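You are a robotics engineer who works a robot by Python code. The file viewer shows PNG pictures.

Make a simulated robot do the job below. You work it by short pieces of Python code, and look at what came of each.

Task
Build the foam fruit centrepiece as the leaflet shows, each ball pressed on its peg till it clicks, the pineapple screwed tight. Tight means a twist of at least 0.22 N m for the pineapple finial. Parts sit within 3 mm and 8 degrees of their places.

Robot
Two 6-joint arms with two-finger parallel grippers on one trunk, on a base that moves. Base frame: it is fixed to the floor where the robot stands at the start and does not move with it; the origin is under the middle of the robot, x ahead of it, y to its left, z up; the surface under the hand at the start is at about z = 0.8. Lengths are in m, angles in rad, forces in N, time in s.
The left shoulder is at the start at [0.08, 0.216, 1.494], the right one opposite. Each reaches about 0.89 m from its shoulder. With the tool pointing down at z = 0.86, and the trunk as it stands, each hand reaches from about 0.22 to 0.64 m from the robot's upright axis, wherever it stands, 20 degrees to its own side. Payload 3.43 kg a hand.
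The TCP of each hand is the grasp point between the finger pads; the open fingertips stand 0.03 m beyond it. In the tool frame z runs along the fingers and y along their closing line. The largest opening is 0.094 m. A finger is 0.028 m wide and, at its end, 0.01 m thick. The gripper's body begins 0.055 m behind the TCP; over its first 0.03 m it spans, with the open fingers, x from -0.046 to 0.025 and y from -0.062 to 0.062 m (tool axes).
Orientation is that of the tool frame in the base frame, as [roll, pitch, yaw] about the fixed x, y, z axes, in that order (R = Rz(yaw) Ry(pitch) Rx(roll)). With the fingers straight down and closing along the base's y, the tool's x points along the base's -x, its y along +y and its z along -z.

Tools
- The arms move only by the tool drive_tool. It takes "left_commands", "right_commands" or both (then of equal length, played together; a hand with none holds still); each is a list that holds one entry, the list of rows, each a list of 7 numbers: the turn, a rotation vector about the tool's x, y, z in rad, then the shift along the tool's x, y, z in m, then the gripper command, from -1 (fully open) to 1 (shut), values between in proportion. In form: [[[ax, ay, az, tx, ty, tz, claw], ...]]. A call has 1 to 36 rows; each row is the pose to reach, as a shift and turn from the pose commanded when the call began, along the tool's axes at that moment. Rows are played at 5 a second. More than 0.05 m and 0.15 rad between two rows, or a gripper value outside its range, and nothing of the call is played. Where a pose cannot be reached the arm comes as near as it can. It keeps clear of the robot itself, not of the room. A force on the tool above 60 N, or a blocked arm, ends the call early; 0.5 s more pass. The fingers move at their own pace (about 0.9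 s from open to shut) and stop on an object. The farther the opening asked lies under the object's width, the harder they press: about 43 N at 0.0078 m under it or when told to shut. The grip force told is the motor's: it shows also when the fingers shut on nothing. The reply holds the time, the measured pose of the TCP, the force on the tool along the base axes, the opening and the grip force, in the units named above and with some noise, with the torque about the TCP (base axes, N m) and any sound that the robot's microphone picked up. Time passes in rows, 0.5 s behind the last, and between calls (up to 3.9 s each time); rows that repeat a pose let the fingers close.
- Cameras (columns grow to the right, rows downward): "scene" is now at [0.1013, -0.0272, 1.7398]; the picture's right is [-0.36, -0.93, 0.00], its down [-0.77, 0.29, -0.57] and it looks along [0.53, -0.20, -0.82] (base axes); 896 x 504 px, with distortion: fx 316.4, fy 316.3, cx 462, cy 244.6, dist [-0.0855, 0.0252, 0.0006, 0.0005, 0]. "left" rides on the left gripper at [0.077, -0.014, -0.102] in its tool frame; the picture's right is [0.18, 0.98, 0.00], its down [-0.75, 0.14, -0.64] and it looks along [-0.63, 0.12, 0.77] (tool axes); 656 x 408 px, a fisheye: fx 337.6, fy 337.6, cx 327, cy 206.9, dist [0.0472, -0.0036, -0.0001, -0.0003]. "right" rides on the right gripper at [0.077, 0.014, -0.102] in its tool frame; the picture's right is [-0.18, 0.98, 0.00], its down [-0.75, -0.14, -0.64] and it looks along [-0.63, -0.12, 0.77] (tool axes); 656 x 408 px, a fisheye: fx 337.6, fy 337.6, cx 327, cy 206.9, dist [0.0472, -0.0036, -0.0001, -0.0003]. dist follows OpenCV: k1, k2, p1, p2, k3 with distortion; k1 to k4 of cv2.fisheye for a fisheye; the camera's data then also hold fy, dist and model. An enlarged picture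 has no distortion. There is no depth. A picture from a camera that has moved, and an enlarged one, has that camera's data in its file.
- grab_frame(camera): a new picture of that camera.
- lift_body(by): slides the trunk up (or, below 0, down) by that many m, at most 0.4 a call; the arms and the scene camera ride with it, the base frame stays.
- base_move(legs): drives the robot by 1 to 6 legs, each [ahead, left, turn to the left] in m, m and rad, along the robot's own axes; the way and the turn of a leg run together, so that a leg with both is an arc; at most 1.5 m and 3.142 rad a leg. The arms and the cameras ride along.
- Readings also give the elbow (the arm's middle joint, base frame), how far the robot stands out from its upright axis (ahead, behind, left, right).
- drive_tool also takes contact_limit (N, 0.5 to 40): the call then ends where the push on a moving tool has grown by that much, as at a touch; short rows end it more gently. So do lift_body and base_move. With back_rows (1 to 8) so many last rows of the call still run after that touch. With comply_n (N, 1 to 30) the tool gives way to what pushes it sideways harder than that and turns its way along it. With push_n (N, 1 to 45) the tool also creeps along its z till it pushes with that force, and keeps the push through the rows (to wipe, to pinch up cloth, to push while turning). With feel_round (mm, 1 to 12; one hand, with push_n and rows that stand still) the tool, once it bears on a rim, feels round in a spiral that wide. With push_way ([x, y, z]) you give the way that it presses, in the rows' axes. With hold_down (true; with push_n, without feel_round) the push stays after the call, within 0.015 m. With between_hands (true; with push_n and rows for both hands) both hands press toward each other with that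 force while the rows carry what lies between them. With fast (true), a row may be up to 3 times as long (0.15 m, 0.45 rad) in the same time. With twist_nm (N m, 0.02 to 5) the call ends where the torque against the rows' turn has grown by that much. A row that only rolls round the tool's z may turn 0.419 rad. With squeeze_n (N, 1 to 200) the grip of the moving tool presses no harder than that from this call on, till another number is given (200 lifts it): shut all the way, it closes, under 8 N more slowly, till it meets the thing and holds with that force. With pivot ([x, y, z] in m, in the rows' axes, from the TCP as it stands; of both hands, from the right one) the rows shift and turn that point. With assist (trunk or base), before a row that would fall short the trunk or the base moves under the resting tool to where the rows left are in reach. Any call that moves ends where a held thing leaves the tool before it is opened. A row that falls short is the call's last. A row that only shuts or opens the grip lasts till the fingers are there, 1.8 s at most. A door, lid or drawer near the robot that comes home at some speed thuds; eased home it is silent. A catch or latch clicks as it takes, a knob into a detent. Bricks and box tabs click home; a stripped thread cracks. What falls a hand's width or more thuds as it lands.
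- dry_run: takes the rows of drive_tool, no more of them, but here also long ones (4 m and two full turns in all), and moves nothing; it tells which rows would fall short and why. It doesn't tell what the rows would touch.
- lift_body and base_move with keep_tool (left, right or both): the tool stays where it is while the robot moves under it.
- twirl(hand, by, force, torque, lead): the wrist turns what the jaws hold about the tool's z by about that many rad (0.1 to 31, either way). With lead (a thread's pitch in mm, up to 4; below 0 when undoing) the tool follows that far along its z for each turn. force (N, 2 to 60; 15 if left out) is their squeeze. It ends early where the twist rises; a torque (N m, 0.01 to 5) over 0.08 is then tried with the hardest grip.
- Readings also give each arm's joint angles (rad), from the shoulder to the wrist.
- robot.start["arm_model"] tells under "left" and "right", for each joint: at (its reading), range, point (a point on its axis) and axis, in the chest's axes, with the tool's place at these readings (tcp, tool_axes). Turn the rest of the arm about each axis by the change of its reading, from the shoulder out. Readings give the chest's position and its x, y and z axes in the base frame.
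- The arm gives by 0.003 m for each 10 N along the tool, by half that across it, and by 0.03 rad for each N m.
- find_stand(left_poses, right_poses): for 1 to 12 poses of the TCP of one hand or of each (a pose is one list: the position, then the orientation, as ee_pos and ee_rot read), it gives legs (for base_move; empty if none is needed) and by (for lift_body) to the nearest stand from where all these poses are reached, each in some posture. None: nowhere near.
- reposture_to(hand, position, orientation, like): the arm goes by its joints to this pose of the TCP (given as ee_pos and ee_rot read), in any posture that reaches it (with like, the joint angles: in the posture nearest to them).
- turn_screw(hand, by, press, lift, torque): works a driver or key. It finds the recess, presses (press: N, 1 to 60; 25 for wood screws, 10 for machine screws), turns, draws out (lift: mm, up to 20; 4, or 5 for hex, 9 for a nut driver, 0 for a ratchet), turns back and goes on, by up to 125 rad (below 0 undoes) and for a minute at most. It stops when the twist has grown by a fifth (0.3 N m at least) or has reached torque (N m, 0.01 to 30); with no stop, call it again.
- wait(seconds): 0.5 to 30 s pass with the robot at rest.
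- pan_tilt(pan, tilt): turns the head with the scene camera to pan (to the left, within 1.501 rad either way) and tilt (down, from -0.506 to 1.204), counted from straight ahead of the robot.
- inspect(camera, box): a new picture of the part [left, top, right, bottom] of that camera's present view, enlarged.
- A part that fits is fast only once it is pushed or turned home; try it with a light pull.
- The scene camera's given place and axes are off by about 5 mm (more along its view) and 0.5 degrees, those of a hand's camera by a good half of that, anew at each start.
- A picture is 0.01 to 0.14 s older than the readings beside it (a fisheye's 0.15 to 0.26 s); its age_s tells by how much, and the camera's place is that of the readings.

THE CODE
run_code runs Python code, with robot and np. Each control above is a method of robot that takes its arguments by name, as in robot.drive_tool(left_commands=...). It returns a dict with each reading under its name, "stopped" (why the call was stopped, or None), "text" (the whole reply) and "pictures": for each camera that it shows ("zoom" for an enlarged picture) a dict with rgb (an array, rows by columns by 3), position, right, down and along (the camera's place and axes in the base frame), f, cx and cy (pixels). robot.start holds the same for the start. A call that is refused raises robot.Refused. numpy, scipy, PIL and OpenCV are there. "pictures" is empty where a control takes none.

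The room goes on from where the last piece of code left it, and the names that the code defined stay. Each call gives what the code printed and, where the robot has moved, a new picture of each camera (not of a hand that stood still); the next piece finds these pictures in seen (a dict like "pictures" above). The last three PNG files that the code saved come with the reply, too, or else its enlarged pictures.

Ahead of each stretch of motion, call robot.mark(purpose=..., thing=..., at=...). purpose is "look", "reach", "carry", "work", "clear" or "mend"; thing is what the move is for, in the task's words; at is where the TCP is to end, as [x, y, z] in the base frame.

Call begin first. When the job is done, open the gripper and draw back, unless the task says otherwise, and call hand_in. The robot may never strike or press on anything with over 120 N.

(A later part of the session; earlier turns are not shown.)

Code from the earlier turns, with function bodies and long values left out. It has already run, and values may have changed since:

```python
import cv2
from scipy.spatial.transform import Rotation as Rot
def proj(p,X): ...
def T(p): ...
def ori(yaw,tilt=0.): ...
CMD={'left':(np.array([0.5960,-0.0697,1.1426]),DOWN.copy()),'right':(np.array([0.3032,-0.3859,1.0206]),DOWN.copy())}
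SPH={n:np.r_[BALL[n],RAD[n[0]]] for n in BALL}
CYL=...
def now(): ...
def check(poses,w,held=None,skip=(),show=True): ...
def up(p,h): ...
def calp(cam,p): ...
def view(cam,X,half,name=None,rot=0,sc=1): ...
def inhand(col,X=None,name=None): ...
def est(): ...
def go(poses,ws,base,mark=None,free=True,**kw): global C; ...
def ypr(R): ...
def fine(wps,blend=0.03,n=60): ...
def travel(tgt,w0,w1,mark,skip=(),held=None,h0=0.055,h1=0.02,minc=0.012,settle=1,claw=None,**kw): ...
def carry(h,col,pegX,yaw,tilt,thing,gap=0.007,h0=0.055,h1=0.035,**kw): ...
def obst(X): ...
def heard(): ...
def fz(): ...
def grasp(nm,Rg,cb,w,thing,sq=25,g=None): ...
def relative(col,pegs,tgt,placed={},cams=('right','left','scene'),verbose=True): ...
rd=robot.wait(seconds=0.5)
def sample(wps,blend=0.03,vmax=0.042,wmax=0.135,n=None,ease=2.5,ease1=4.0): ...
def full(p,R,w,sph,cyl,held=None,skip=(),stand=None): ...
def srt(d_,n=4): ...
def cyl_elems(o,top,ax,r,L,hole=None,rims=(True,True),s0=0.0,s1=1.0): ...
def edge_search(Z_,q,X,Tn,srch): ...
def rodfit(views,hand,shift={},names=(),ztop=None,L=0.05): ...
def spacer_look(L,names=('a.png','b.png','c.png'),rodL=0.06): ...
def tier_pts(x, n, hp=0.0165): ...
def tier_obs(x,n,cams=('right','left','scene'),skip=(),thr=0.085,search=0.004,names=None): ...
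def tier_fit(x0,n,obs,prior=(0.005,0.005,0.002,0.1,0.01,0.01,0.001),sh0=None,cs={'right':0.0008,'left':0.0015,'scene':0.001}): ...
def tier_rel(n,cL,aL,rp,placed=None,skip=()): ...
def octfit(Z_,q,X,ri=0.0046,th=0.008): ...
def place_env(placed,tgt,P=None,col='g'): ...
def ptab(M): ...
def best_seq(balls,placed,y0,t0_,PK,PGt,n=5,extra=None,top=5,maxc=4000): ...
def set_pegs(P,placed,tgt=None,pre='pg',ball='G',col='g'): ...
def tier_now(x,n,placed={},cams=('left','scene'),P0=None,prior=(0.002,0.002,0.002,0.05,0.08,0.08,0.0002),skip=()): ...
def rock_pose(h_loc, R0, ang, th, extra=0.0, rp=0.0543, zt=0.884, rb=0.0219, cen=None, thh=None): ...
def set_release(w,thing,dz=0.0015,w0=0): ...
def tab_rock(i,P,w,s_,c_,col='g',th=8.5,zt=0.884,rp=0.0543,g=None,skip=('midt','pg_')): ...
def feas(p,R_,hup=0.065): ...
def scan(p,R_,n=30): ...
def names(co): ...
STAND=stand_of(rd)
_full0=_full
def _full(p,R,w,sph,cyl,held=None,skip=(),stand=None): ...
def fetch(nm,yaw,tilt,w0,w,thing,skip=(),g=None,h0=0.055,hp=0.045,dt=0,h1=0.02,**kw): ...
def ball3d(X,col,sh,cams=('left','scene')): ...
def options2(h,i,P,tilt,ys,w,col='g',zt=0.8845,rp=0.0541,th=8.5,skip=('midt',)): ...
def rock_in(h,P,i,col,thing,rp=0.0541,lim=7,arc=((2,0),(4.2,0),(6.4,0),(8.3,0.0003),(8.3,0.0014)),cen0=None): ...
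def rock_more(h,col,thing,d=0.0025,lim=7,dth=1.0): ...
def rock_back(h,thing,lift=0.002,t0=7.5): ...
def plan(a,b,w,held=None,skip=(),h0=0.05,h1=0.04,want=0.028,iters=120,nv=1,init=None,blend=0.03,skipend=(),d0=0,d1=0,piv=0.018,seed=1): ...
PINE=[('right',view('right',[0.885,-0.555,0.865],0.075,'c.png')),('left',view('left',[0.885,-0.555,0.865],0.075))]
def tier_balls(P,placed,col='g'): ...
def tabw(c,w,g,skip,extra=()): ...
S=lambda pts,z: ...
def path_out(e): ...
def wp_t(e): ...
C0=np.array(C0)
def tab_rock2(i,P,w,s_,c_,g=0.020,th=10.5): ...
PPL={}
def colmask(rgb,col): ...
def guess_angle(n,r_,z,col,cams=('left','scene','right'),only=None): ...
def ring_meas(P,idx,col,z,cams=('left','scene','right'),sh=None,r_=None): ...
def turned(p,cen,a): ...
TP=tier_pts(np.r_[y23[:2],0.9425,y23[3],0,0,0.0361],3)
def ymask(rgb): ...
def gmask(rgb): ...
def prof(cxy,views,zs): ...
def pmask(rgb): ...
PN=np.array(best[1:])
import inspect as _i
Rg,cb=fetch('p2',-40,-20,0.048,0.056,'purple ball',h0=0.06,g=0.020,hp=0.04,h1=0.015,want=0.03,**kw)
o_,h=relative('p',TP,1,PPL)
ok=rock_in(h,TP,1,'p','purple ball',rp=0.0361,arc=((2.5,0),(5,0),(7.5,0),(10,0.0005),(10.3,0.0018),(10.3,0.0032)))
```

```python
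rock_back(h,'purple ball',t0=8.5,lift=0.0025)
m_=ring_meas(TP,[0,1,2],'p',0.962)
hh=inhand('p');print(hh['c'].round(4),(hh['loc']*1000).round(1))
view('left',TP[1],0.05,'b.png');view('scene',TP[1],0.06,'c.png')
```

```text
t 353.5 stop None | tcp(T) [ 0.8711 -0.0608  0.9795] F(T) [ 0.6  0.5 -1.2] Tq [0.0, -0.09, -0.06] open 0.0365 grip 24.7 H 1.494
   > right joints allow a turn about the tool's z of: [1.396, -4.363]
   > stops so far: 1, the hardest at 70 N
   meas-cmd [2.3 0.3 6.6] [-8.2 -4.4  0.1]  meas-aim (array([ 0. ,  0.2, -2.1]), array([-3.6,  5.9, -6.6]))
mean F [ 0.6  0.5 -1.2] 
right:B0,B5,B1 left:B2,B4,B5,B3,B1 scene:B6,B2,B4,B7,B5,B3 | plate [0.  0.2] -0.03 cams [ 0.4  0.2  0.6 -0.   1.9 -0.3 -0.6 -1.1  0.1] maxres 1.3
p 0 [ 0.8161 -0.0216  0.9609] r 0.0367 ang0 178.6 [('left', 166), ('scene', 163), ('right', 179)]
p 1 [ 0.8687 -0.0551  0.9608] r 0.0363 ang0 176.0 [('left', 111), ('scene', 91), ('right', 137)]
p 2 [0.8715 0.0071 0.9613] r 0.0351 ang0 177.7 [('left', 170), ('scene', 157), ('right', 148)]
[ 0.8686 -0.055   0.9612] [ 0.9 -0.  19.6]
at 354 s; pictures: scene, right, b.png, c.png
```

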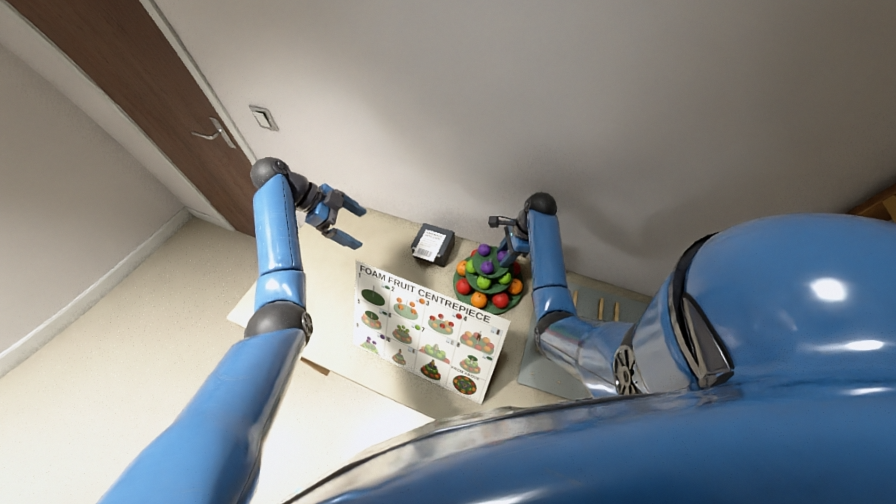

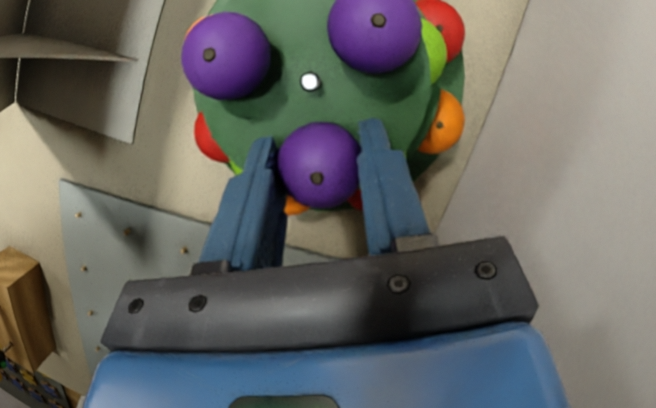

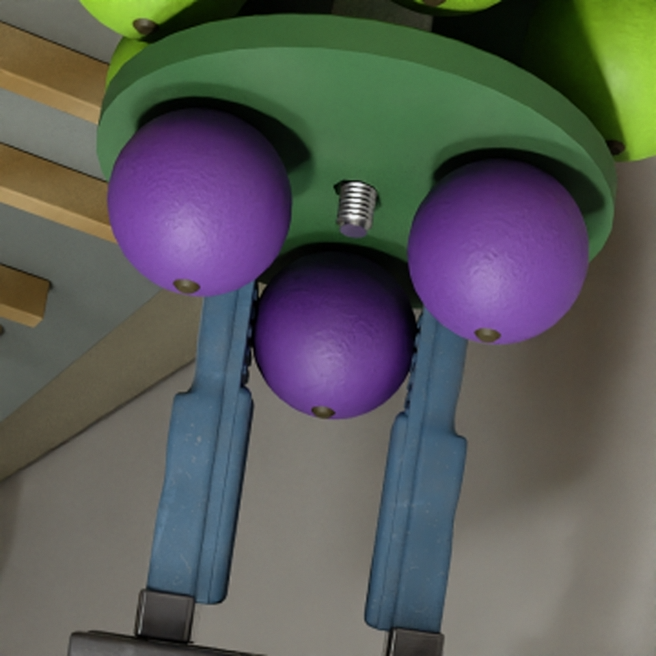

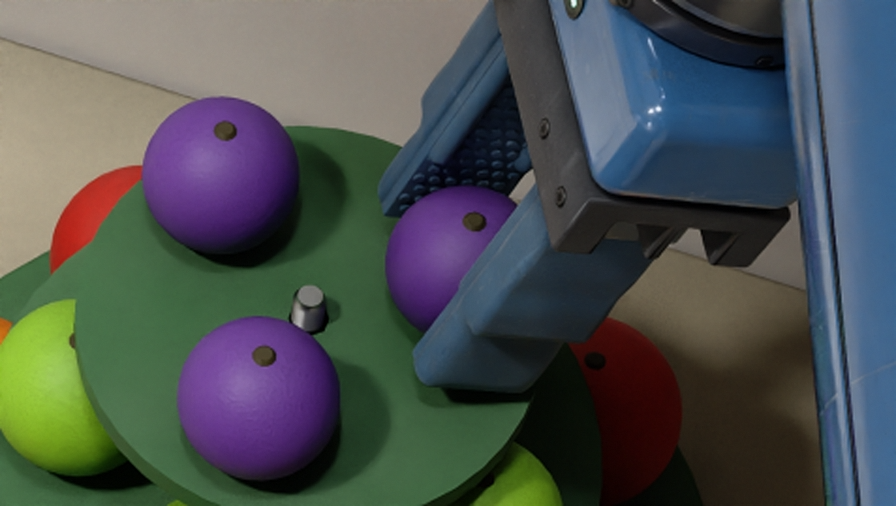

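```python
cur=now()
cen=np.array([0.8524,-0.0228])
p1=turned((up(cur[0],0.0015),cur[1]),cen,np.radians(1.2));p2_=turned((up(cur[0],0.0018),cur[1]),cen,np.radians(2.6))
print(p1[0],p2_[0])
go([p1,p2_,p2_],0,cur,('work','light pull on the purple ball'),free=False);print('mean F',fz().round(1),heard())
m_=ring_meas(TP,[0,1,2],'p',0.9625)
view('left',TP[1],0.05,'b.png')
```

```text
[ 0.8726 -0.0609  0.981 ] [ 0.8735 -0.0604  0.9813]
t 354.2 stop None | tcp(T) [ 0.8729 -0.0605  0.9814] F(T) [-0.2  0.2 -1.3] Tq [-0.06, -0.05, -0.04] open 0.0365 grip 24.9 H 1.4941
   > right joints allow a turn about the tool's z of: [1.396, -4.363]
   > stops so far: 1, the hardest at 70 N
   meas-cmd [ 2.3 -0.4  7.2] [-10.9  -3.8   1.6]  meas-aim (array([-0. , -0.7,  0.6]), array([-2.7,  0.6,  1.5]))
mean F [-0.2  0.2 -1.3] 
right:B0,B5,B1 left:B2,B4,B5,B3,B1 scene:B6,B2,B4,B7,B5,B3 | plate [-0.   0.2] 0.25 cams [ 0.4 -0.   0.4 -0.1  2.  -0.3 -0.6 -0.8  0.2] maxres 1.6
p 0 [ 0.8163 -0.0234  0.9636] r 0.0364 ang0 181.3 [('left', 168), ('scene', 172), ('right', 180)]
p 1 [ 0.8697 -0.055   0.9639] r 0.0366 ang0 177.8 [('left', 101), ('scene', 90), ('right', 129)]
p 2 [0.8704 0.0074 0.9645] r 0.0349 ang0 179.4 [('left', 171), ('scene', 159), ('right', 154)]
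at 354 s; pictures: scene, right, b.png
```

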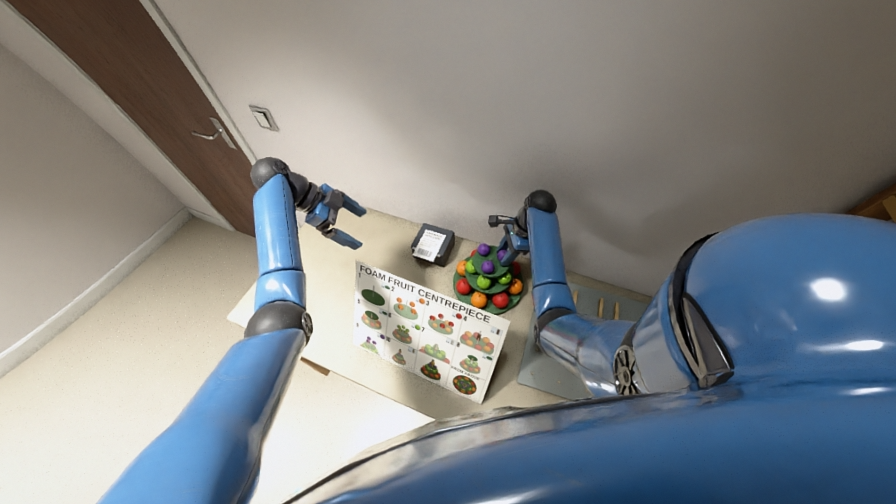

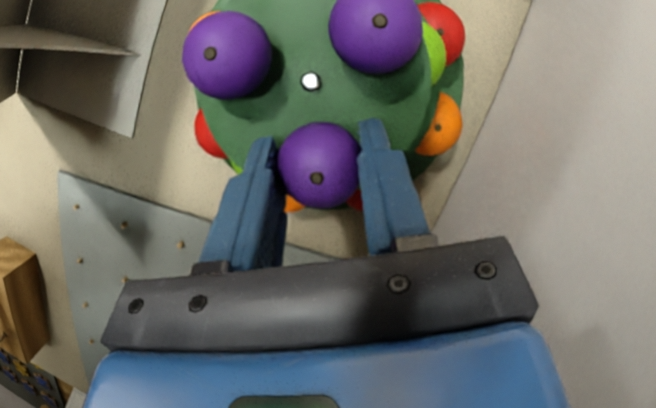

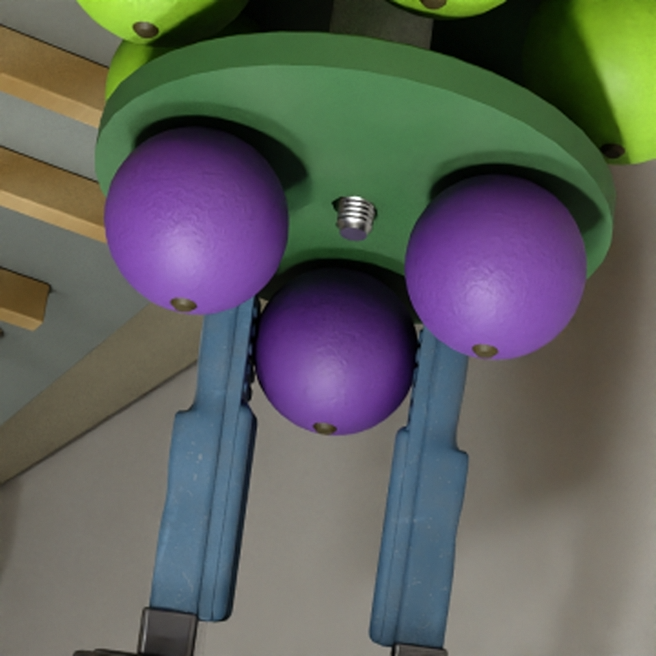

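```python
set_release(0.048,'purple ball',dz=0.0036)
PPL[1]=('p',0.9602)
m_=ring_meas(TP,[0,1,2],'p',0.9602)
for i in m_: TP[i][:2]=m_[i][:2]
set_pegs(TP,PPL,None,pre='tp',ball='P',col='p')
for k_ in ('P0','P1','P2'): SPH[k_][2]=0.9602
print(now()[0], srt(full(*now(),0.048,SPH,CYL)),CYL)
```

```text
meas-cmd [ 2.3 -1.8  8.5] [-11.7  -6.5   1.4]  meas-aim (array([-0. , -1.3,  1.3]), array([-0.9, -2.7, -0.1]))
released 0.0474 [-0.1  0.9 -0.3] None
right:B0,B5,B1 left:B2,B4,B5,B3,B1 scene:B6,B2,B4,B7,B5,B3 | plate [-0.  -0.3] -0.03 cams [ 0.4 -0.3  0.5 -0.1  2.2 -0.4 -0.6 -0.6  0.2] maxres 1.5
p 0 [ 0.8165 -0.0234  0.9607] r 0.0362 ang0 180.7 [('left', 169), ('scene', 173), ('right', 180)]
p 1 [ 0.8703 -0.0549  0.9607] r 0.0364 ang0 178.9 [('left', 120), ('scene', 101), ('right', 166)]
p 2 [0.8707 0.0074 0.9606] r 0.0354 ang0 179.4 [('left', 168), ('scene', 158), ('right', 151)]
[ 0.8734 -0.0624  0.9796] [(0.021, 'f:P1'), (0.022, 'f:topt'), (0.037, 'f:rod'), (0.039, 'f:white')] {'pine': [np.float64(0.8915), np.float64(-0.5565), 0.024, 0.806, 0.925], 'rod': [np.float64(0.8526925259171351), np.float64(-0.022738265553251424), 0.004, 0.81, 0.951], 'plate': [np.float64(0.8526925259171351), np.float64(-0.022738265553251424), 0.117, 0.8, 0.818], 'brown': [np.float64(0.8526925259171351), np.float64(-0.022738265553251424), 0.0113, 0.81, 0.875], 'midt': [np.float64(0.8526925259171351), np.float64(-0.022738265553251424), 0.079, 0.877, 0.884], 'bars': [0.8694, -0.275, 0.06, 0.8, 0.826], 'white': [np.float64(0.8526925259171351), np.float64(-0.022738265553251424), 0.0113, 0.884, 0.9344], 'bars2': [0.878, -0.419, 0.05, 0.8, 0.824], 'topt': [np.float64(0.8526925259171351), np.float64(-0.022738265553251424), 0.056, 0.9344, 0.9414]}
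at 355 s; pictures: scene, right, 6737_zoom.png, 6739_zoom.png, 6741_zoom.png
```

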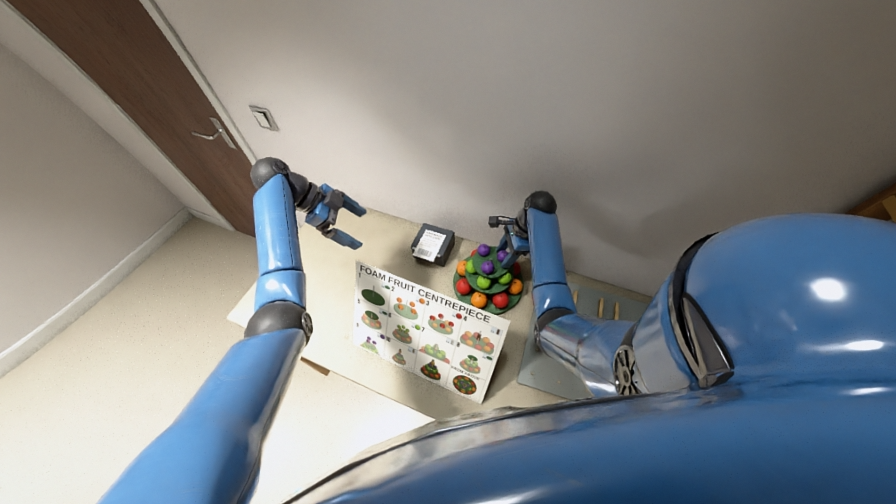

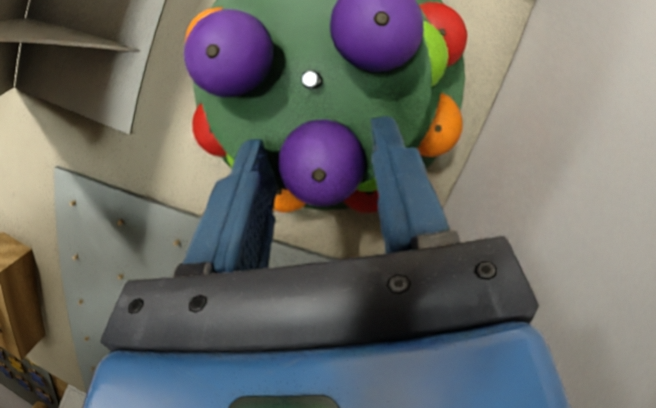

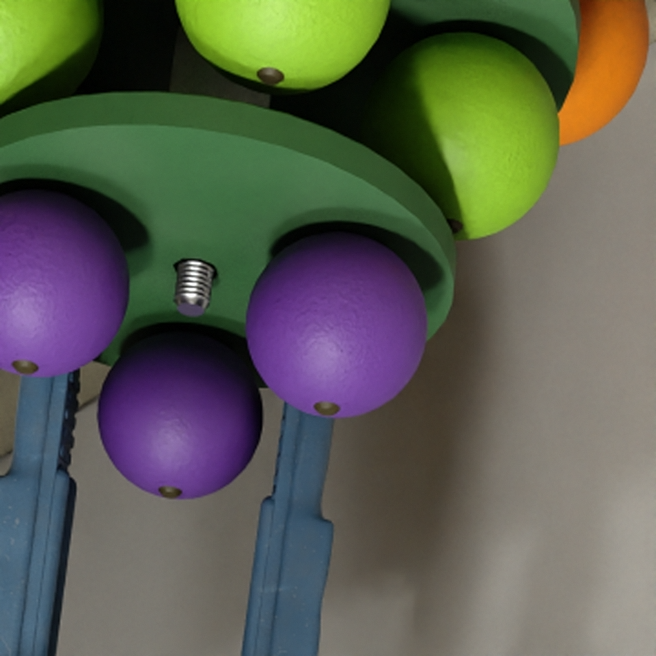

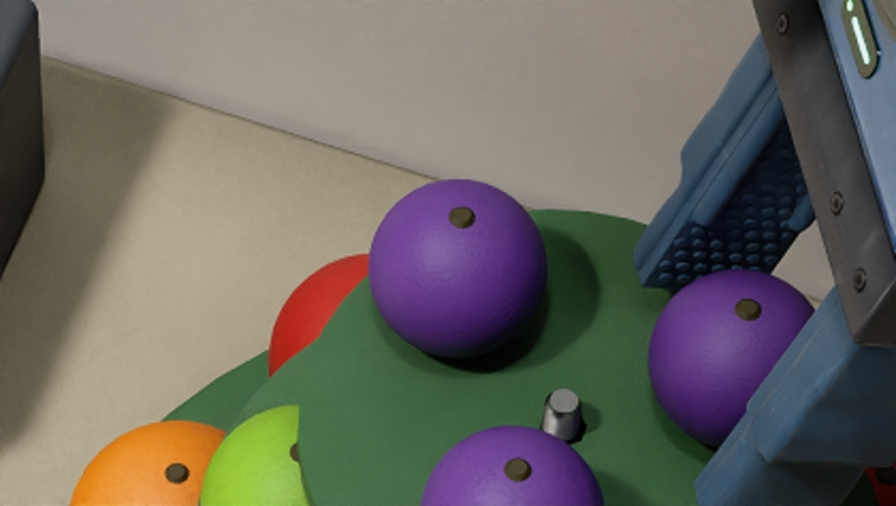

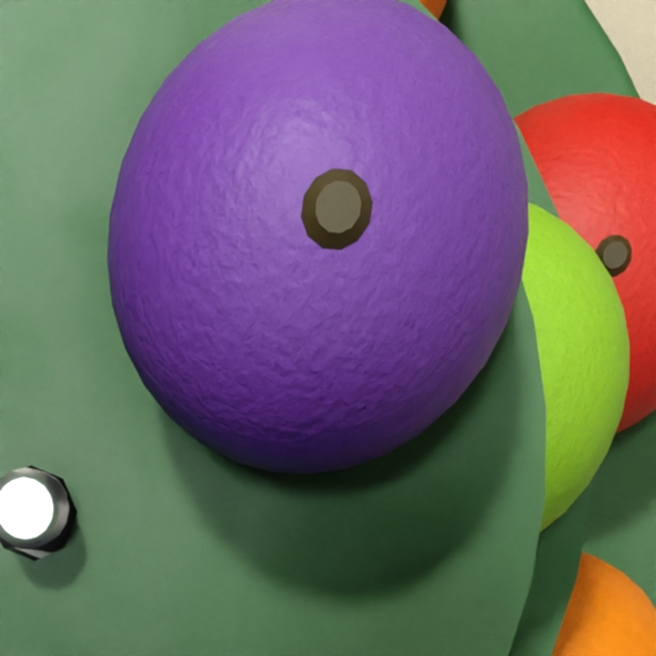

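```python
CY2={k:v for k,v in CYL.items() if k!='pine'}
for yaw in range(-140,221,30):
    R_=ori(np.radians(yaw),0)
    print(yaw,'mat',srt(full(np.r_[PN[:2],0.8063+0.078],R_,0.066,SPH,CY2))[:3],srt(full(np.r_[PN[:2],0.8063+0.15],R_,0.066,SPH,CY2))[:2])
    print('    rod',srt(full(np.r_[C0,0.9418+0.078],R_,0.052,SPH,CY2))[:4],srt(full(np.r_[C0,0.9418+0.078+0.05],R_,0.052,SPH,CY2))[:3])
print(rd['right_joints'] if 'right_joints' in rd else [k for k in rd.keys()])
```

```text
-140 mat [(0.02, 'wall'), (0.062, 'shelf'), (0.071, 'f:wall')] [(0.02, 'wall'), (0.062, 'shelf')]
    rod [(-0.011, 'q7'), (0.032, 'leaf'), (0.035, 'f:P1'), (0.04, 'f:P0')] [(-0.011, 'q7'), (0.005, 'q6'), (0.035, 'leaf')]
-110 mat [(0.049, 'wall'), (0.063, 'f:wall'), (0.071, 'shelf')] [(0.049, 'wall'), (0.063, 'f:wall')]
    rod [(0.032, 'leaf'), (0.034, 'f:P0'), (0.037, 'f:P1'), (0.048, 'q6')] [(0.005, 'q6'), (0.035, 'leaf'), (0.088, 'wall')]
-80 mat [(0.051, 'wall'), (0.063, 'f:wall'), (0.074, 'ext')] [(0.051, 'wall'), (0.063, 'f:wall')]
    rod [(0.032, 'leaf'), (0.034, 'f:P0'), (0.039, 'f:P2'), (0.048, 'q6')] [(0.005, 'q6'), (0.035, 'leaf'), (0.09, 'wall')]
-50 mat [(0.052, 'wall'), (0.065, 'shelf'), (0.067, 'f:wall')] [(0.052, 'wall'), (0.065, 'shelf')]
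    rod [(0.032, 'leaf'), (0.034, 'f:P2'), (0.036, 'f:P0'), (0.048, 'q6')] [(0.005, 'q6'), (0.035, 'leaf'), (0.091, 'wall')]
-20 mat [(0.058, 'shelf'), (0.061, 'wall'), (0.073, 'f:shelf')] [(0.058, 'shelf'), (0.061, 'wall')]
    rod [(0.032, 'leaf'), (0.035, 'f:P2'), (0.039, 'f:P1'), (0.048, 'q6')] [(0.005, 'q6'), (0.035, 'leaf'), (0.1, 'wall')]
10 mat [(0.059, 'shelf'), (0.064, 'wall'), (0.073, 'f:shelf')] [(0.059, 'shelf'), (0.064, 'wall')]
    rod [(0.032, 'leaf'), (0.034, 'f:P1'), (0.036, 'f:P2'), (0.048, 'q6')] [(0.005, 'q6'), (0.035, 'leaf'), (0.101, 'f:rod')]
40 mat [(0.055, 'wall'), (0.061, 'shelf'), (0.071, 'f:wall')] [(0.055, 'wall'), (0.061, 'shelf')]
    rod [(0.032, 'leaf'), (0.035, 'f:P1'), (0.04, 'f:P0'), (0.048, 'q6')] [(0.005, 'q6'), (0.035, 'leaf'), (0.094, 'wall')]
70 mat [(0.031, 'shelf'), (0.048, 'wall'), (0.063, 'f:wall')] [(0.031, 'shelf'), (0.048, 'wall')]
    rod [(0.032, 'leaf'), (0.034, 'f:P0'), (0.037, 'f:P1'), (0.048, 'q6')] [(0.005, 'q6'), (0.035, 'leaf'), (0.086, 'wall')]
100 mat [(0.019, 'shelf'), (0.049, 'wall'), (0.063, 'f:wall')] [(0.019, 'shelf'), (0.049, 'wall')]
    rod [(0.032, 'leaf'), (0.034, 'f:P0'), (0.039, 'f:P2'), (0.048, 'q6')] [(0.005, 'q6'), (0.035, 'leaf'), (0.088, 'wall')]
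130 mat [(0.03, 'shelf'), (0.05, 'q7'), (0.051, 'wall')] [(0.03, 'shelf'), (0.05, 'q7')]
    rod [(0.032, 'leaf'), (0.034, 'f:P2'), (0.036, 'f:P0'), (0.048, 'q6')] [(0.005, 'q6'), (0.035, 'leaf'), (0.09, 'wall')]
160 mat [(0.021, 'wall'), (0.022, 'q7'), (0.059, 'shelf')] [(0.021, 'wall'), (0.022, 'q7')]
    rod [(0.032, 'leaf'), (0.035, 'f:P2'), (0.039, 'f:P1'), (0.048, 'q6')] [(0.005, 'q6'), (0.035, 'leaf'), (0.06, 'wall')]
190 mat [(0.009, 'wall'), (0.061, 'shelf'), (0.073, 'f:shelf')] [(0.009, 'wall'), (0.061, 'shelf')]
    rod [(0.032, 'leaf'), (0.034, 'f:P1'), (0.036, 'f:P2'), (0.048, 'q6')] [(0.005, 'q6'), (0.035, 'leaf'), (0.048, 'wall')]
220 mat [(0.02, 'wall'), (0.062, 'shelf'), (0.071, 'f:wall')] [(0.02, 'wall'), (0.062, 'shelf')]
    rod [(-0.011, 'q7'), (0.032, 'leaf'), (0.035, 'f:P1'), (0.04, 'f:P0')] [(-0.011, 'q7'), (0.005, 'q6'), (0.035, 'leaf')]
['stopped', 'text', 'clock', 'left_ee_pos', 'left_ee_rot', 'left_force', 'left_torque', 'left_opening', 'left_grip_force', 'left_joint angles', 'left_elbow', 'right_ee_pos', 'right_ee_rot', 'right_force', 'right_torque', 'right_opening', 'right_grip_force', 'right_joint angles', 'right_elbow', "right joints allow a turn about the tool's z of", 'trunk travel left (down, up)', 'robot x, y, heading', 'stands out', 'chest position', 'chest axes', 'head pan, tilt', 'stops so far', 'pictures']
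at 355 s; pictures: none, as the robot has not moved
```

```python
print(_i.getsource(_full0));print(rd['trunk travel left (down, up)'],rd['right_joint angles'],STAND)
print(T(rd['left_ee_pos']), T(rd['left_elbow']))
print(type(PINE), PINE.keys() if hasattr(PINE,'keys') else len(PINE))
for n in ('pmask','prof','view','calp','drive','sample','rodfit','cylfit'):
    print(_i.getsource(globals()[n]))
```

```text
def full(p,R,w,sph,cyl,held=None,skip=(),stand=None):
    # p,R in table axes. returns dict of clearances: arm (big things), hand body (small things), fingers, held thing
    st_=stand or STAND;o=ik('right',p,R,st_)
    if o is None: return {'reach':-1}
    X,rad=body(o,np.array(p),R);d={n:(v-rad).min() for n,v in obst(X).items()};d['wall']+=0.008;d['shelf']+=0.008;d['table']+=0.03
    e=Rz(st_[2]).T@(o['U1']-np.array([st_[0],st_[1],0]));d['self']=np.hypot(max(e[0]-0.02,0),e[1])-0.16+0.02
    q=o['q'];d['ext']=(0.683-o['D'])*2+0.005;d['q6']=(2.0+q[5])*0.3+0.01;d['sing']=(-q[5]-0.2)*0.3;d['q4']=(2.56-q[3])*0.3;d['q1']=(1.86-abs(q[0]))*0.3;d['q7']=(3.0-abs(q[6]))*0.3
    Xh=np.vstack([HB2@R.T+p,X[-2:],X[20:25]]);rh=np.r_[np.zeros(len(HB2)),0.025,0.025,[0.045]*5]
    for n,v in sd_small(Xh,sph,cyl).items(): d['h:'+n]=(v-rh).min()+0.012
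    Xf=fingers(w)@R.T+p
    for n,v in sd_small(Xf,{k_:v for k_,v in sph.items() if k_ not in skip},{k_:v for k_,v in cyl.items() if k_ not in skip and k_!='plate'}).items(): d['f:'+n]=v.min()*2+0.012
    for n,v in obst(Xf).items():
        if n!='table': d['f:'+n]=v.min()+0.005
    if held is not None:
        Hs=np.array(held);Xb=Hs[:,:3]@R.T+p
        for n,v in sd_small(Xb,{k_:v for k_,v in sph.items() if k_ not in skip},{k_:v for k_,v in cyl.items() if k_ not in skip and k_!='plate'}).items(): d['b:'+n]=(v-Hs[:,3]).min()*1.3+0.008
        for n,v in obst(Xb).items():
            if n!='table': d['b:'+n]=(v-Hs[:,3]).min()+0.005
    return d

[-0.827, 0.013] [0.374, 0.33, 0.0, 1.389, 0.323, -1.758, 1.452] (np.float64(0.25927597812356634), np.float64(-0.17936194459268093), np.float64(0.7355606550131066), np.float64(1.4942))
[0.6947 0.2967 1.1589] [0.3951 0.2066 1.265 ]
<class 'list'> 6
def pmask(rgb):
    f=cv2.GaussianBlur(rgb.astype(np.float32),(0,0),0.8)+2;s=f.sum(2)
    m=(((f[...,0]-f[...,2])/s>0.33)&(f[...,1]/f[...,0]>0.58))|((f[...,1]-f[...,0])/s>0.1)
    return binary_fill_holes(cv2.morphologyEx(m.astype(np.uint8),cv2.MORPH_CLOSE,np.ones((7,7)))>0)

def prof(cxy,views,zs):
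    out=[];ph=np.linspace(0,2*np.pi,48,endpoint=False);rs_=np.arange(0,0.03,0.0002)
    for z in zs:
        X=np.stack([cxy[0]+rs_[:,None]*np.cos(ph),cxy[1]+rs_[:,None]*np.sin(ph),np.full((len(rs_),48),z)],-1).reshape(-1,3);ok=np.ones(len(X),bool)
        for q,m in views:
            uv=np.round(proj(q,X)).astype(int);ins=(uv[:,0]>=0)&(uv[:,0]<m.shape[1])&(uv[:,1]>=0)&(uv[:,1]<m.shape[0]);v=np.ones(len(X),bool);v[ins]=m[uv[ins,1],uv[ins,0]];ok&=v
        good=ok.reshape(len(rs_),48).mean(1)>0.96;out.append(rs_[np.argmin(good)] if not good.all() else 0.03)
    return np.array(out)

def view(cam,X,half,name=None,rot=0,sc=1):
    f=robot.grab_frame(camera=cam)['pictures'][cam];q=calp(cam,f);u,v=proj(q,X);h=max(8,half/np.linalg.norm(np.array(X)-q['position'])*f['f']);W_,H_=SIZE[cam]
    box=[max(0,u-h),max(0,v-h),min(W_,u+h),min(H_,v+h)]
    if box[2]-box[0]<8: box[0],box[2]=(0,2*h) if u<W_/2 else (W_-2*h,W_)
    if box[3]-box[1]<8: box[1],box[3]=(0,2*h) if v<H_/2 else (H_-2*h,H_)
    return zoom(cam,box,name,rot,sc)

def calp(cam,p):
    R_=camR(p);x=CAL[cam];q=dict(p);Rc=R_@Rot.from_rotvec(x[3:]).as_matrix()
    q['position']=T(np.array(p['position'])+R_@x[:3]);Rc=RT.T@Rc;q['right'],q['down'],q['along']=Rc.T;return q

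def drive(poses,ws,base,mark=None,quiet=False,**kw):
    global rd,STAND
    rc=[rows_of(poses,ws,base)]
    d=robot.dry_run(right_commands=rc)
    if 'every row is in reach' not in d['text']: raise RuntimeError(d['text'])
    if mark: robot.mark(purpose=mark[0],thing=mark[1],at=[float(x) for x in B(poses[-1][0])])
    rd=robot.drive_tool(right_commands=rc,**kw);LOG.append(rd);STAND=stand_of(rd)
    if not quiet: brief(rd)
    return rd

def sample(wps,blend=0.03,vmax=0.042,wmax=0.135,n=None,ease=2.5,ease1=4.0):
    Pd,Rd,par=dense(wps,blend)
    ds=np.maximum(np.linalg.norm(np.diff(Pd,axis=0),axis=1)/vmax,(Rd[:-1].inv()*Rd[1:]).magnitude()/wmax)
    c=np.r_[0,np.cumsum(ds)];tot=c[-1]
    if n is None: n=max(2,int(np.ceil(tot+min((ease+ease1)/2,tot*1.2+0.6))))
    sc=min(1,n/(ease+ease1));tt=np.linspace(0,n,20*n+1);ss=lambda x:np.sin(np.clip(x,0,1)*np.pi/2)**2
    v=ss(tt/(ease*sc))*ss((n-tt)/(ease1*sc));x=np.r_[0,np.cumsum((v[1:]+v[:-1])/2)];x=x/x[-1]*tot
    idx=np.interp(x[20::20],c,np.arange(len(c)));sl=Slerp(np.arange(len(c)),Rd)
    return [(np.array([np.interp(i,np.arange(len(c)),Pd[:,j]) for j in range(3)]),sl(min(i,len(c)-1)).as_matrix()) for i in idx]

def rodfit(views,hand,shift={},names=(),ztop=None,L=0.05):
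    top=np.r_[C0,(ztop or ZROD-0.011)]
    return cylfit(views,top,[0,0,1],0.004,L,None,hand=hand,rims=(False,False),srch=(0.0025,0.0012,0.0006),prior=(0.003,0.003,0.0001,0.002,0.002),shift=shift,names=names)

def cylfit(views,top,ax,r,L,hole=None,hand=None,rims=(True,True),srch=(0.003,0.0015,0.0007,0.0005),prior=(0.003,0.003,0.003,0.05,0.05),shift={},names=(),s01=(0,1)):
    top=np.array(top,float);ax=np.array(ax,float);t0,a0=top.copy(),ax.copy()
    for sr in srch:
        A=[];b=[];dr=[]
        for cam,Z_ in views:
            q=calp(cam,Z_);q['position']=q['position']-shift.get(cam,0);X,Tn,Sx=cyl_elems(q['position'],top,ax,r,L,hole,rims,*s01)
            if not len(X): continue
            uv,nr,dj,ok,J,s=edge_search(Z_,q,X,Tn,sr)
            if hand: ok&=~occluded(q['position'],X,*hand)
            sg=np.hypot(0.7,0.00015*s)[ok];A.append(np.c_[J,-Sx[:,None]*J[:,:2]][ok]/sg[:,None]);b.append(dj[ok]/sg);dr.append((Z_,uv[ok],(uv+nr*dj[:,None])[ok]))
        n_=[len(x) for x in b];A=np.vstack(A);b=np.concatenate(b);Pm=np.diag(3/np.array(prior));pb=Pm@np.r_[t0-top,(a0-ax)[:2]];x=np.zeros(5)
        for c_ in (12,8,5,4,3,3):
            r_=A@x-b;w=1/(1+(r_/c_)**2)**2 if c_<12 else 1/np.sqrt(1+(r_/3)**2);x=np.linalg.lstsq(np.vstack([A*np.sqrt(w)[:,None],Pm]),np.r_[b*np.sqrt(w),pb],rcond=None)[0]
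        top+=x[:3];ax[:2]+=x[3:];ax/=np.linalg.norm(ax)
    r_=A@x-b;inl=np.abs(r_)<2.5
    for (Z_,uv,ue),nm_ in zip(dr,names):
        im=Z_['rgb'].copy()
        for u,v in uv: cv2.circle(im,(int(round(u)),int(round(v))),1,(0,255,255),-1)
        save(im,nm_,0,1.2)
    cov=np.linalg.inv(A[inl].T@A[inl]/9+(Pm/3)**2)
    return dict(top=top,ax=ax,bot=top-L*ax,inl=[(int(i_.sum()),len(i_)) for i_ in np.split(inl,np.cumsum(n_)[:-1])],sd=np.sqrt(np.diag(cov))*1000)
at 355 s; pictures: none, as the robot has not moved
```

```python
print([ (type(x), (x[0] if isinstance(x,tuple) else None)) if not isinstance(x,dict) else list(x.keys()) for x in PINE][:2])
ims=[]
for x in PINE:
    Z_=x[1] if isinstance(x,tuple) else x
    im=Z_['rgb'];ims.append(cv2.resize(im,(int(im.shape[1]*500/im.shape[0]),500)))
from PIL import Image
row=lambda L:np.hstack(L)
r1,r2=row(ims[:3]),row(ims[3:]);W=max(r1.shape[1],r2.shape[1]);pad=lambda r:np.pad(r,((0,0),(0,W-r.shape[1]),(0,0)))
Image.fromarray(np.vstack([pad(r1),pad(r2)])).save('a.png')
```

```text
[(<class 'tuple'>, 'right'), (<class 'tuple'>, 'left')]
at 355 s; pictures: a.png
```

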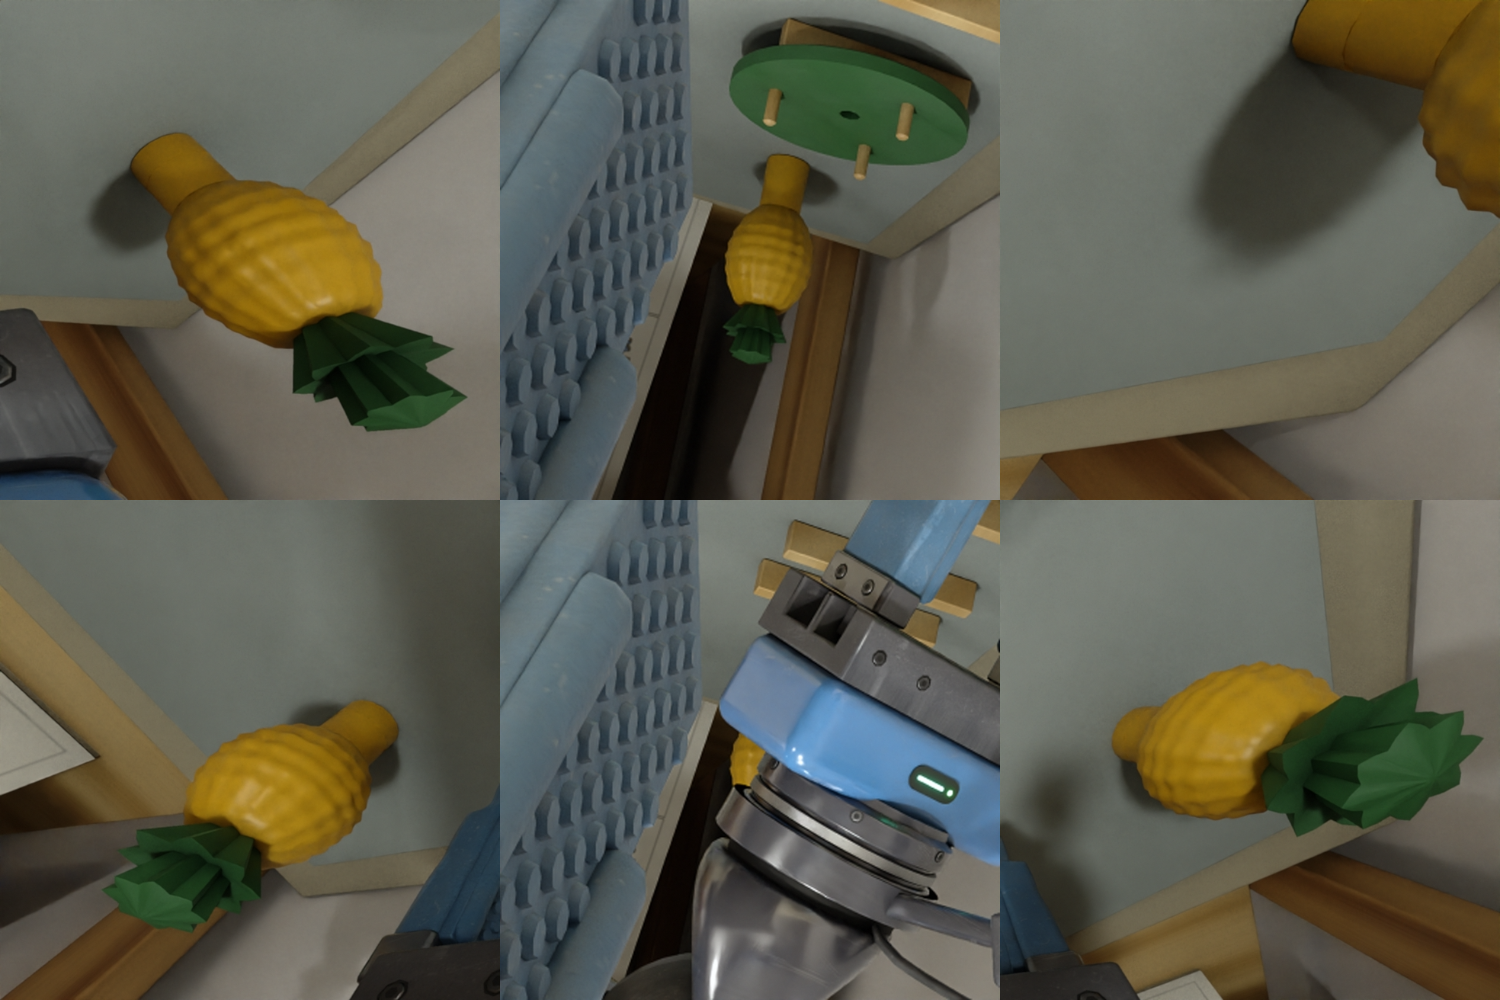

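```python
ZF=0.8063
Rpn=ori(np.radians(35),0);pre=(np.r_[PN[:2],ZF+0.116+0.03+0.014],Rpn)
print(srt(full(*pre,0.066,SPH,CYL)))
W_=plan(est(),pre,0.066,h0=0.055,h1=0.012,nv=1,iters=400,want=0.032)
print(check(fine(W_),0.066));print([ (w[0].round(3),np.degrees(ypr(w[1])).round(0)) for w in W_])
path=sample(W_);print(len(path))
for p_ in path: print(p_[0].round(3),np.degrees(ypr(p_[1])).round(0),srt(full(*p_,0.06,SPH,CYL))[:3])
```

```text
[(0.024, 'f:pine'), (0.058, 'wall'), (0.059, 'shelf'), (0.074, 'f:wall')]
via [ 0.016  0.11  -0.013 -0.626 -0.06 ] cost 0.758
clear (0.024, 'f:pine') []
0.024
[(array([ 0.873, -0.062,  0.98 ]), array([-59., -18.])), (array([ 0.873, -0.062,  1.035]), array([-59., -18.])), (array([ 0.898, -0.2  ,  0.993]), array([-48., -13.])), (array([ 0.892, -0.556,  0.978]), array([35.,  0.])), (array([ 0.892, -0.556,  0.966]), array([35.,  0.]))]
19
[ 0.873 -0.062  0.985] [-59. -18.] [(0.033, 'f:P1'), (0.033, 'f:topt'), (0.043, 'f:rod')]
[ 0.873 -0.063  1.011] [-59. -18.] [(0.047, 'f:P1'), (0.056, 'leaf'), (0.056, 'q6')]
[ 0.879 -0.092  1.026] [-57. -17.] [(0.033, 'q6'), (0.052, 'wall'), (0.065, 'leaf')]
[ 0.886 -0.131  1.014] [-54. -15.] [(0.032, 'q6'), (0.046, 'wall'), (0.067, 'f:wall')]
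[ 0.893 -0.169  1.002] [-51. -14.] [(0.034, 'q6'), (0.04, 'wall'), (0.061, 'f:wall')]
[ 0.898 -0.209  0.993] [-46. -12.] [(0.036, 'q6'), (0.037, 'wall'), (0.058, 'f:wall')]
[ 0.897 -0.242  0.992] [-38. -11.] [(0.033, 'q6'), (0.037, 'wall'), (0.061, 'f:wall')]
[ 0.897 -0.274  0.99 ] [-31. -10.] [(0.032, 'q6'), (0.039, 'wall'), (0.066, 'f:wall')]
[ 0.896 -0.306  0.989] [-23.  -9.] [(0.033, 'q6'), (0.041, 'wall'), (0.071, 'f:wall')]
[ 0.896 -0.338  0.987] [-16.  -8.] [(0.037, 'q6'), (0.044, 'wall'), (0.077, 'f:wall')]
[ 0.895 -0.37   0.986] [-8. -7.] [(0.042, 'q6'), (0.047, 'wall'), (0.084, 'f:wall')]
[ 0.894 -0.402  0.985] [-1. -5.] [(0.049, 'q6'), (0.051, 'wall'), (0.091, 'f:wall')]
[ 0.894 -0.434  0.983] [ 7. -4.] [(0.055, 'wall'), (0.058, 'q6'), (0.075, 'f:pine')]
[ 0.893 -0.466  0.982] [14. -3.] [(0.046, 'f:pine'), (0.055, 'wall'), (0.068, 'q6')]
[ 0.893 -0.498  0.981] [21. -2.] [(0.035, 'f:pine'), (0.055, 'wall'), (0.079, 'q6')]
[ 0.892 -0.528  0.979] [28. -1.] [(0.034, 'f:pine'), (0.057, 'wall'), (0.078, 'f:wall')]
[ 0.892 -0.55   0.976] [34. -0.] [(0.031, 'f:pine'), (0.059, 'wall'), (0.065, 'shelf')]
[ 0.892 -0.556  0.968] [35.  0.] [(0.025, 'f:pine'), (0.058, 'wall'), (0.059, 'shelf')]
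[ 0.892 -0.556  0.966] [35.  0.] [(0.023, 'f:pine'), (0.058, 'wall'), (0.059, 'shelf')]
at 355 s; pictures: none, as the robot has not moved
```

```python
travel(pre,0.048,0.066,('reach','pineapple'),h0=0.066,h1=0.012,nv=1,iters=400,want=0.03,minc=0.018,settle=2)
PV=[(c,view(c,np.r_[PN[:2],ZF+0.055],0.075,n)) for c,n in (('right','a.png'),('left','b.png'))]
```

```text
via [ 0.002  0.151 -0.03  -0.634 -0.121] cost 0.768
clear (0.021, 'f:P1') []
rows 21
Traceback (most recent call last):
  File "code48", line 9, in travel
    print('rows',len(path));return go(path,ws,e,mark)
                                   ~~^^^^^^^^^^^^^^^^
  File "code38", line 6, in go
    r_=drive(poses,ws,base,mark,**kw)
  File "code31", line 53, in drive
    rc=[rows_of(poses,ws,base)]
        ~~~~~~~^^^^^^^^^^^^^^^
  File "code31", line 50, in rows_of
    return [row('right',p_,R_,claw_for(w_),base) for (p_,R_),w_ in zip(poses,ws)]
            ~~~^^^^^^^^^^^^^^^^^^^^^^^^^^^^^^^^^
TypeError: <lambda>() takes 1 positional argument but 5 were given
at 355 s; pictures: none, as the robot has not moved
```

```python
import linecache,types,re
src={}
for k in range(0,400):
    L_=linecache.getlines('code%d'%k)
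    if L_: src[k]=''.join(L_)
print(len(src),min(src),max(src))
for k,s in src.items():
    for m in re.finditer(r'^def row\(.*?(?=^\S)',s,flags=re.S|re.M): print('code',k,'\n',m.group(0))
import dis
mine={'pad','W','r1','r2','ims','loc','K','ang','er','S2','cen','p1','p2_','cur','row','im','x','pre','path','W_','kw','c1','m_','ok','hh','h','yaw','tilt','t','e','f','n','i','R_','R0','Rp','Rq','Rg','Rg_','cb','CY2','ZF','Rpn','Z_','p_','o_','k_','src','k','s','m','L_','mine','re','types','dis'}
def gl(co):
    out={i_.argval for i_ in dis.get_instructions(co) if i_.opname=='LOAD_GLOBAL'}
    for c_ in co.co_consts:
        if isinstance(c_,types.CodeType): out|=gl(c_)
    return out
for n_,f_ in list(globals().items()):
    if isinstance(f_,types.FunctionType) and f_.__code__.co_filename.startswith('code'):
        u_=gl(f_.__code__)&mine
        if u_: print(n_,u_)
```

```text
228 0 227
code 11 
 def row(side,p,R,claw,base=None):
    p0,R0=base or CMD[side]
    return [float(x) for x in np.r_[Rot.from_matrix(R0.T@R).as_rotvec(),R0.T@(np.array(p)-p0),claw]]

dry {'row'}
first_short {'re'}
brief {'re'}
rows_of {'row'}
cost {'m'}
path_out {'pre'}
wp_t {'Rp'}
feas {'re'}
scan {'re'}
names {'types'}
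pad {'W'}
gl {'dis', 'types'}
at 355 s; pictures: none, as the robot has not moved
```

```python
def row(side,p,R,claw,base=None):
    p0,R0=base or CMD[side]
    return [float(x) for x in np.r_[Rot.from_matrix(R0.T@R).as_rotvec(),R0.T@(np.array(p)-p0),claw]]
print([k for k,s in src.items() if re.search(r'^def (pad|r1|r2|gl|src|mine)\(',s,flags=re.M)])
travel(pre,0.048,0.066,('reach','pineapple'),h0=0.066,h1=0.012,nv=1,iters=400,want=0.03,minc=0.018,settle=2)
PV=[(c,view(c,np.r_[PN[:2],ZF+0.055],0.075,n)) for c,n in (('right','a.png'),('left','b.png'))]
```

```text
[227]
via [ 0.002  0.151 -0.03  -0.634 -0.121] cost 0.768
clear (0.021, 'f:P1') []
rows 21
t 359.9 stop None | tcp(T) [ 0.8933 -0.5566  0.9625] F(T) [-0.2 -0.1 -0.6] Tq [0.01, -0.01, 0.0] open 0.0659 grip 0.1 H 1.4942
   > right joints allow a turn about the tool's z of: [4.189, -1.745]
   > stops so far: 1, the hardest at 70 N
   meas-cmd [5.9 1.1 5.4] [-2.  -3.4  3.2]  meas-aim (array([ 2.3,  1.6, -4.3]), array([3.8, 1.3, 0.4]))
at 360 s; pictures: scene, right, a.png, b.png
```

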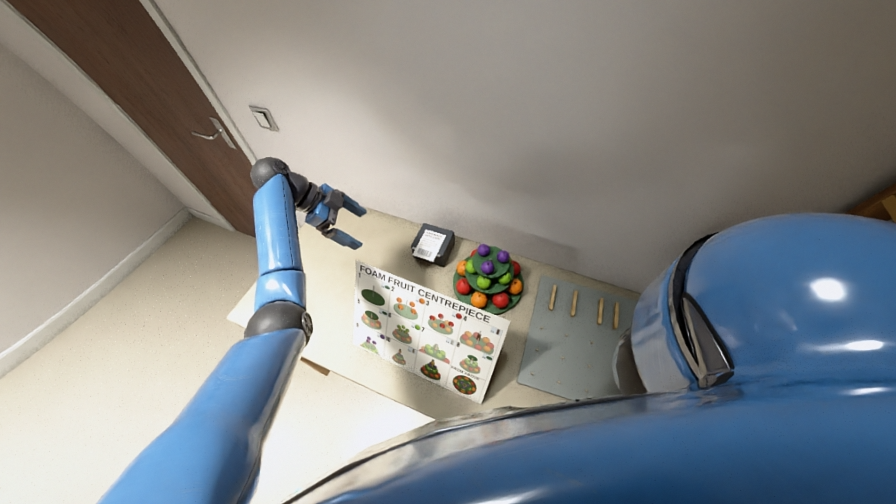

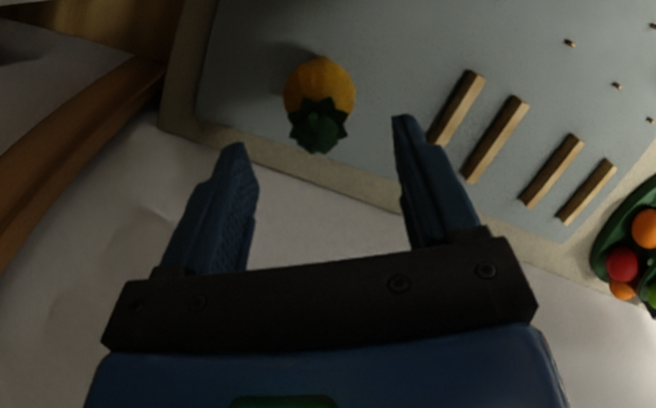

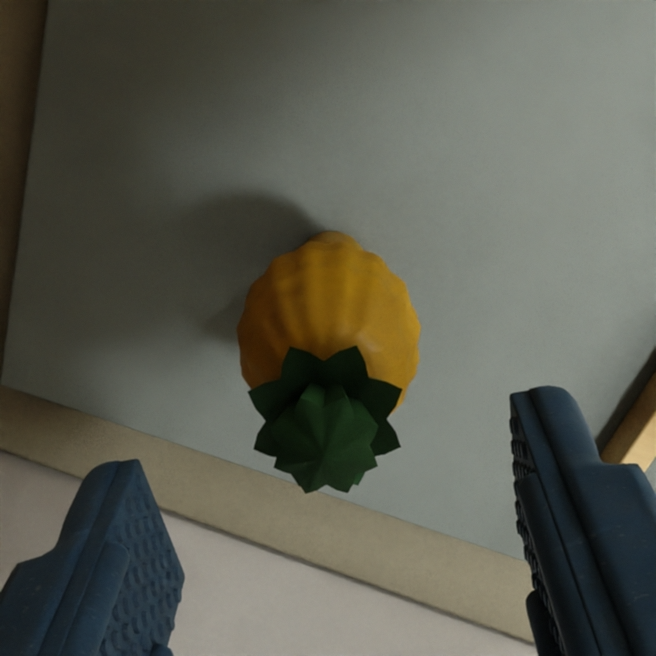

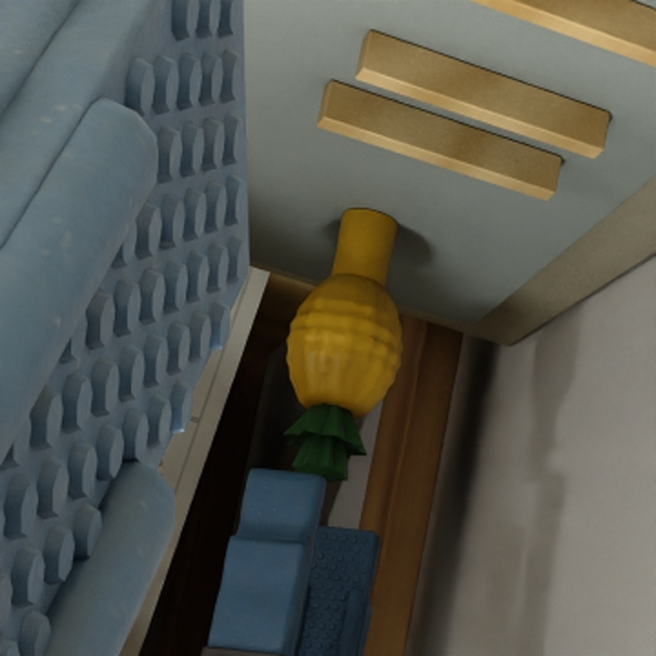

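```python
Za=view('right',np.r_[PN[:2],ZF+0.116],0.02);Zf=view('right',np.r_[PN[:2],ZF+0.03],0.04);Zl=view('left',np.r_[PN[:2],ZF+0.058],0.07)
def gam(im,g_=0.55): return (255*(im/255.)**g_).astype(np.uint8)
def ring3(c,r,n=72,ax=(0,0,1)):
    ax=np.array(ax,float);e1=np.cross(ax,[0,1,0]);e1/=np.linalg.norm(e1);e2=np.cross(ax,e1);a_=np.linspace(0,2*np.pi,n,endpoint=False)
    return np.array(c)+r*(np.cos(a_)[:,None]*e1+np.sin(a_)[:,None]*e2)
def over(cam,Z_,pts,name,g_=0.55):
    q=calp(cam,Z_);im=gam(Z_['rgb'],g_).copy()
    for X,col in pts:
        for u,v in np.atleast_2d(proj(q,np.array(X))): cv2.circle(im,(int(round(u)),int(round(v))),1,col,-1)
    Image.fromarray(im).save(name)
pp=[(ring3(np.r_[PN[:2],ZF],0.011),(0,255,255)),(ring3(np.r_[PN[:2],ZF+0.06],0.022),(255,0,255)),(np.r_[PN[:2],ZF+0.116],(255,0,0))]
over('right',Za,pp,'a.png');over('right',Zf,pp,'b.png');over('left',Zl,pp,'c.png')
```

```text
at 360 s; pictures: a.png, b.png, c.png
```

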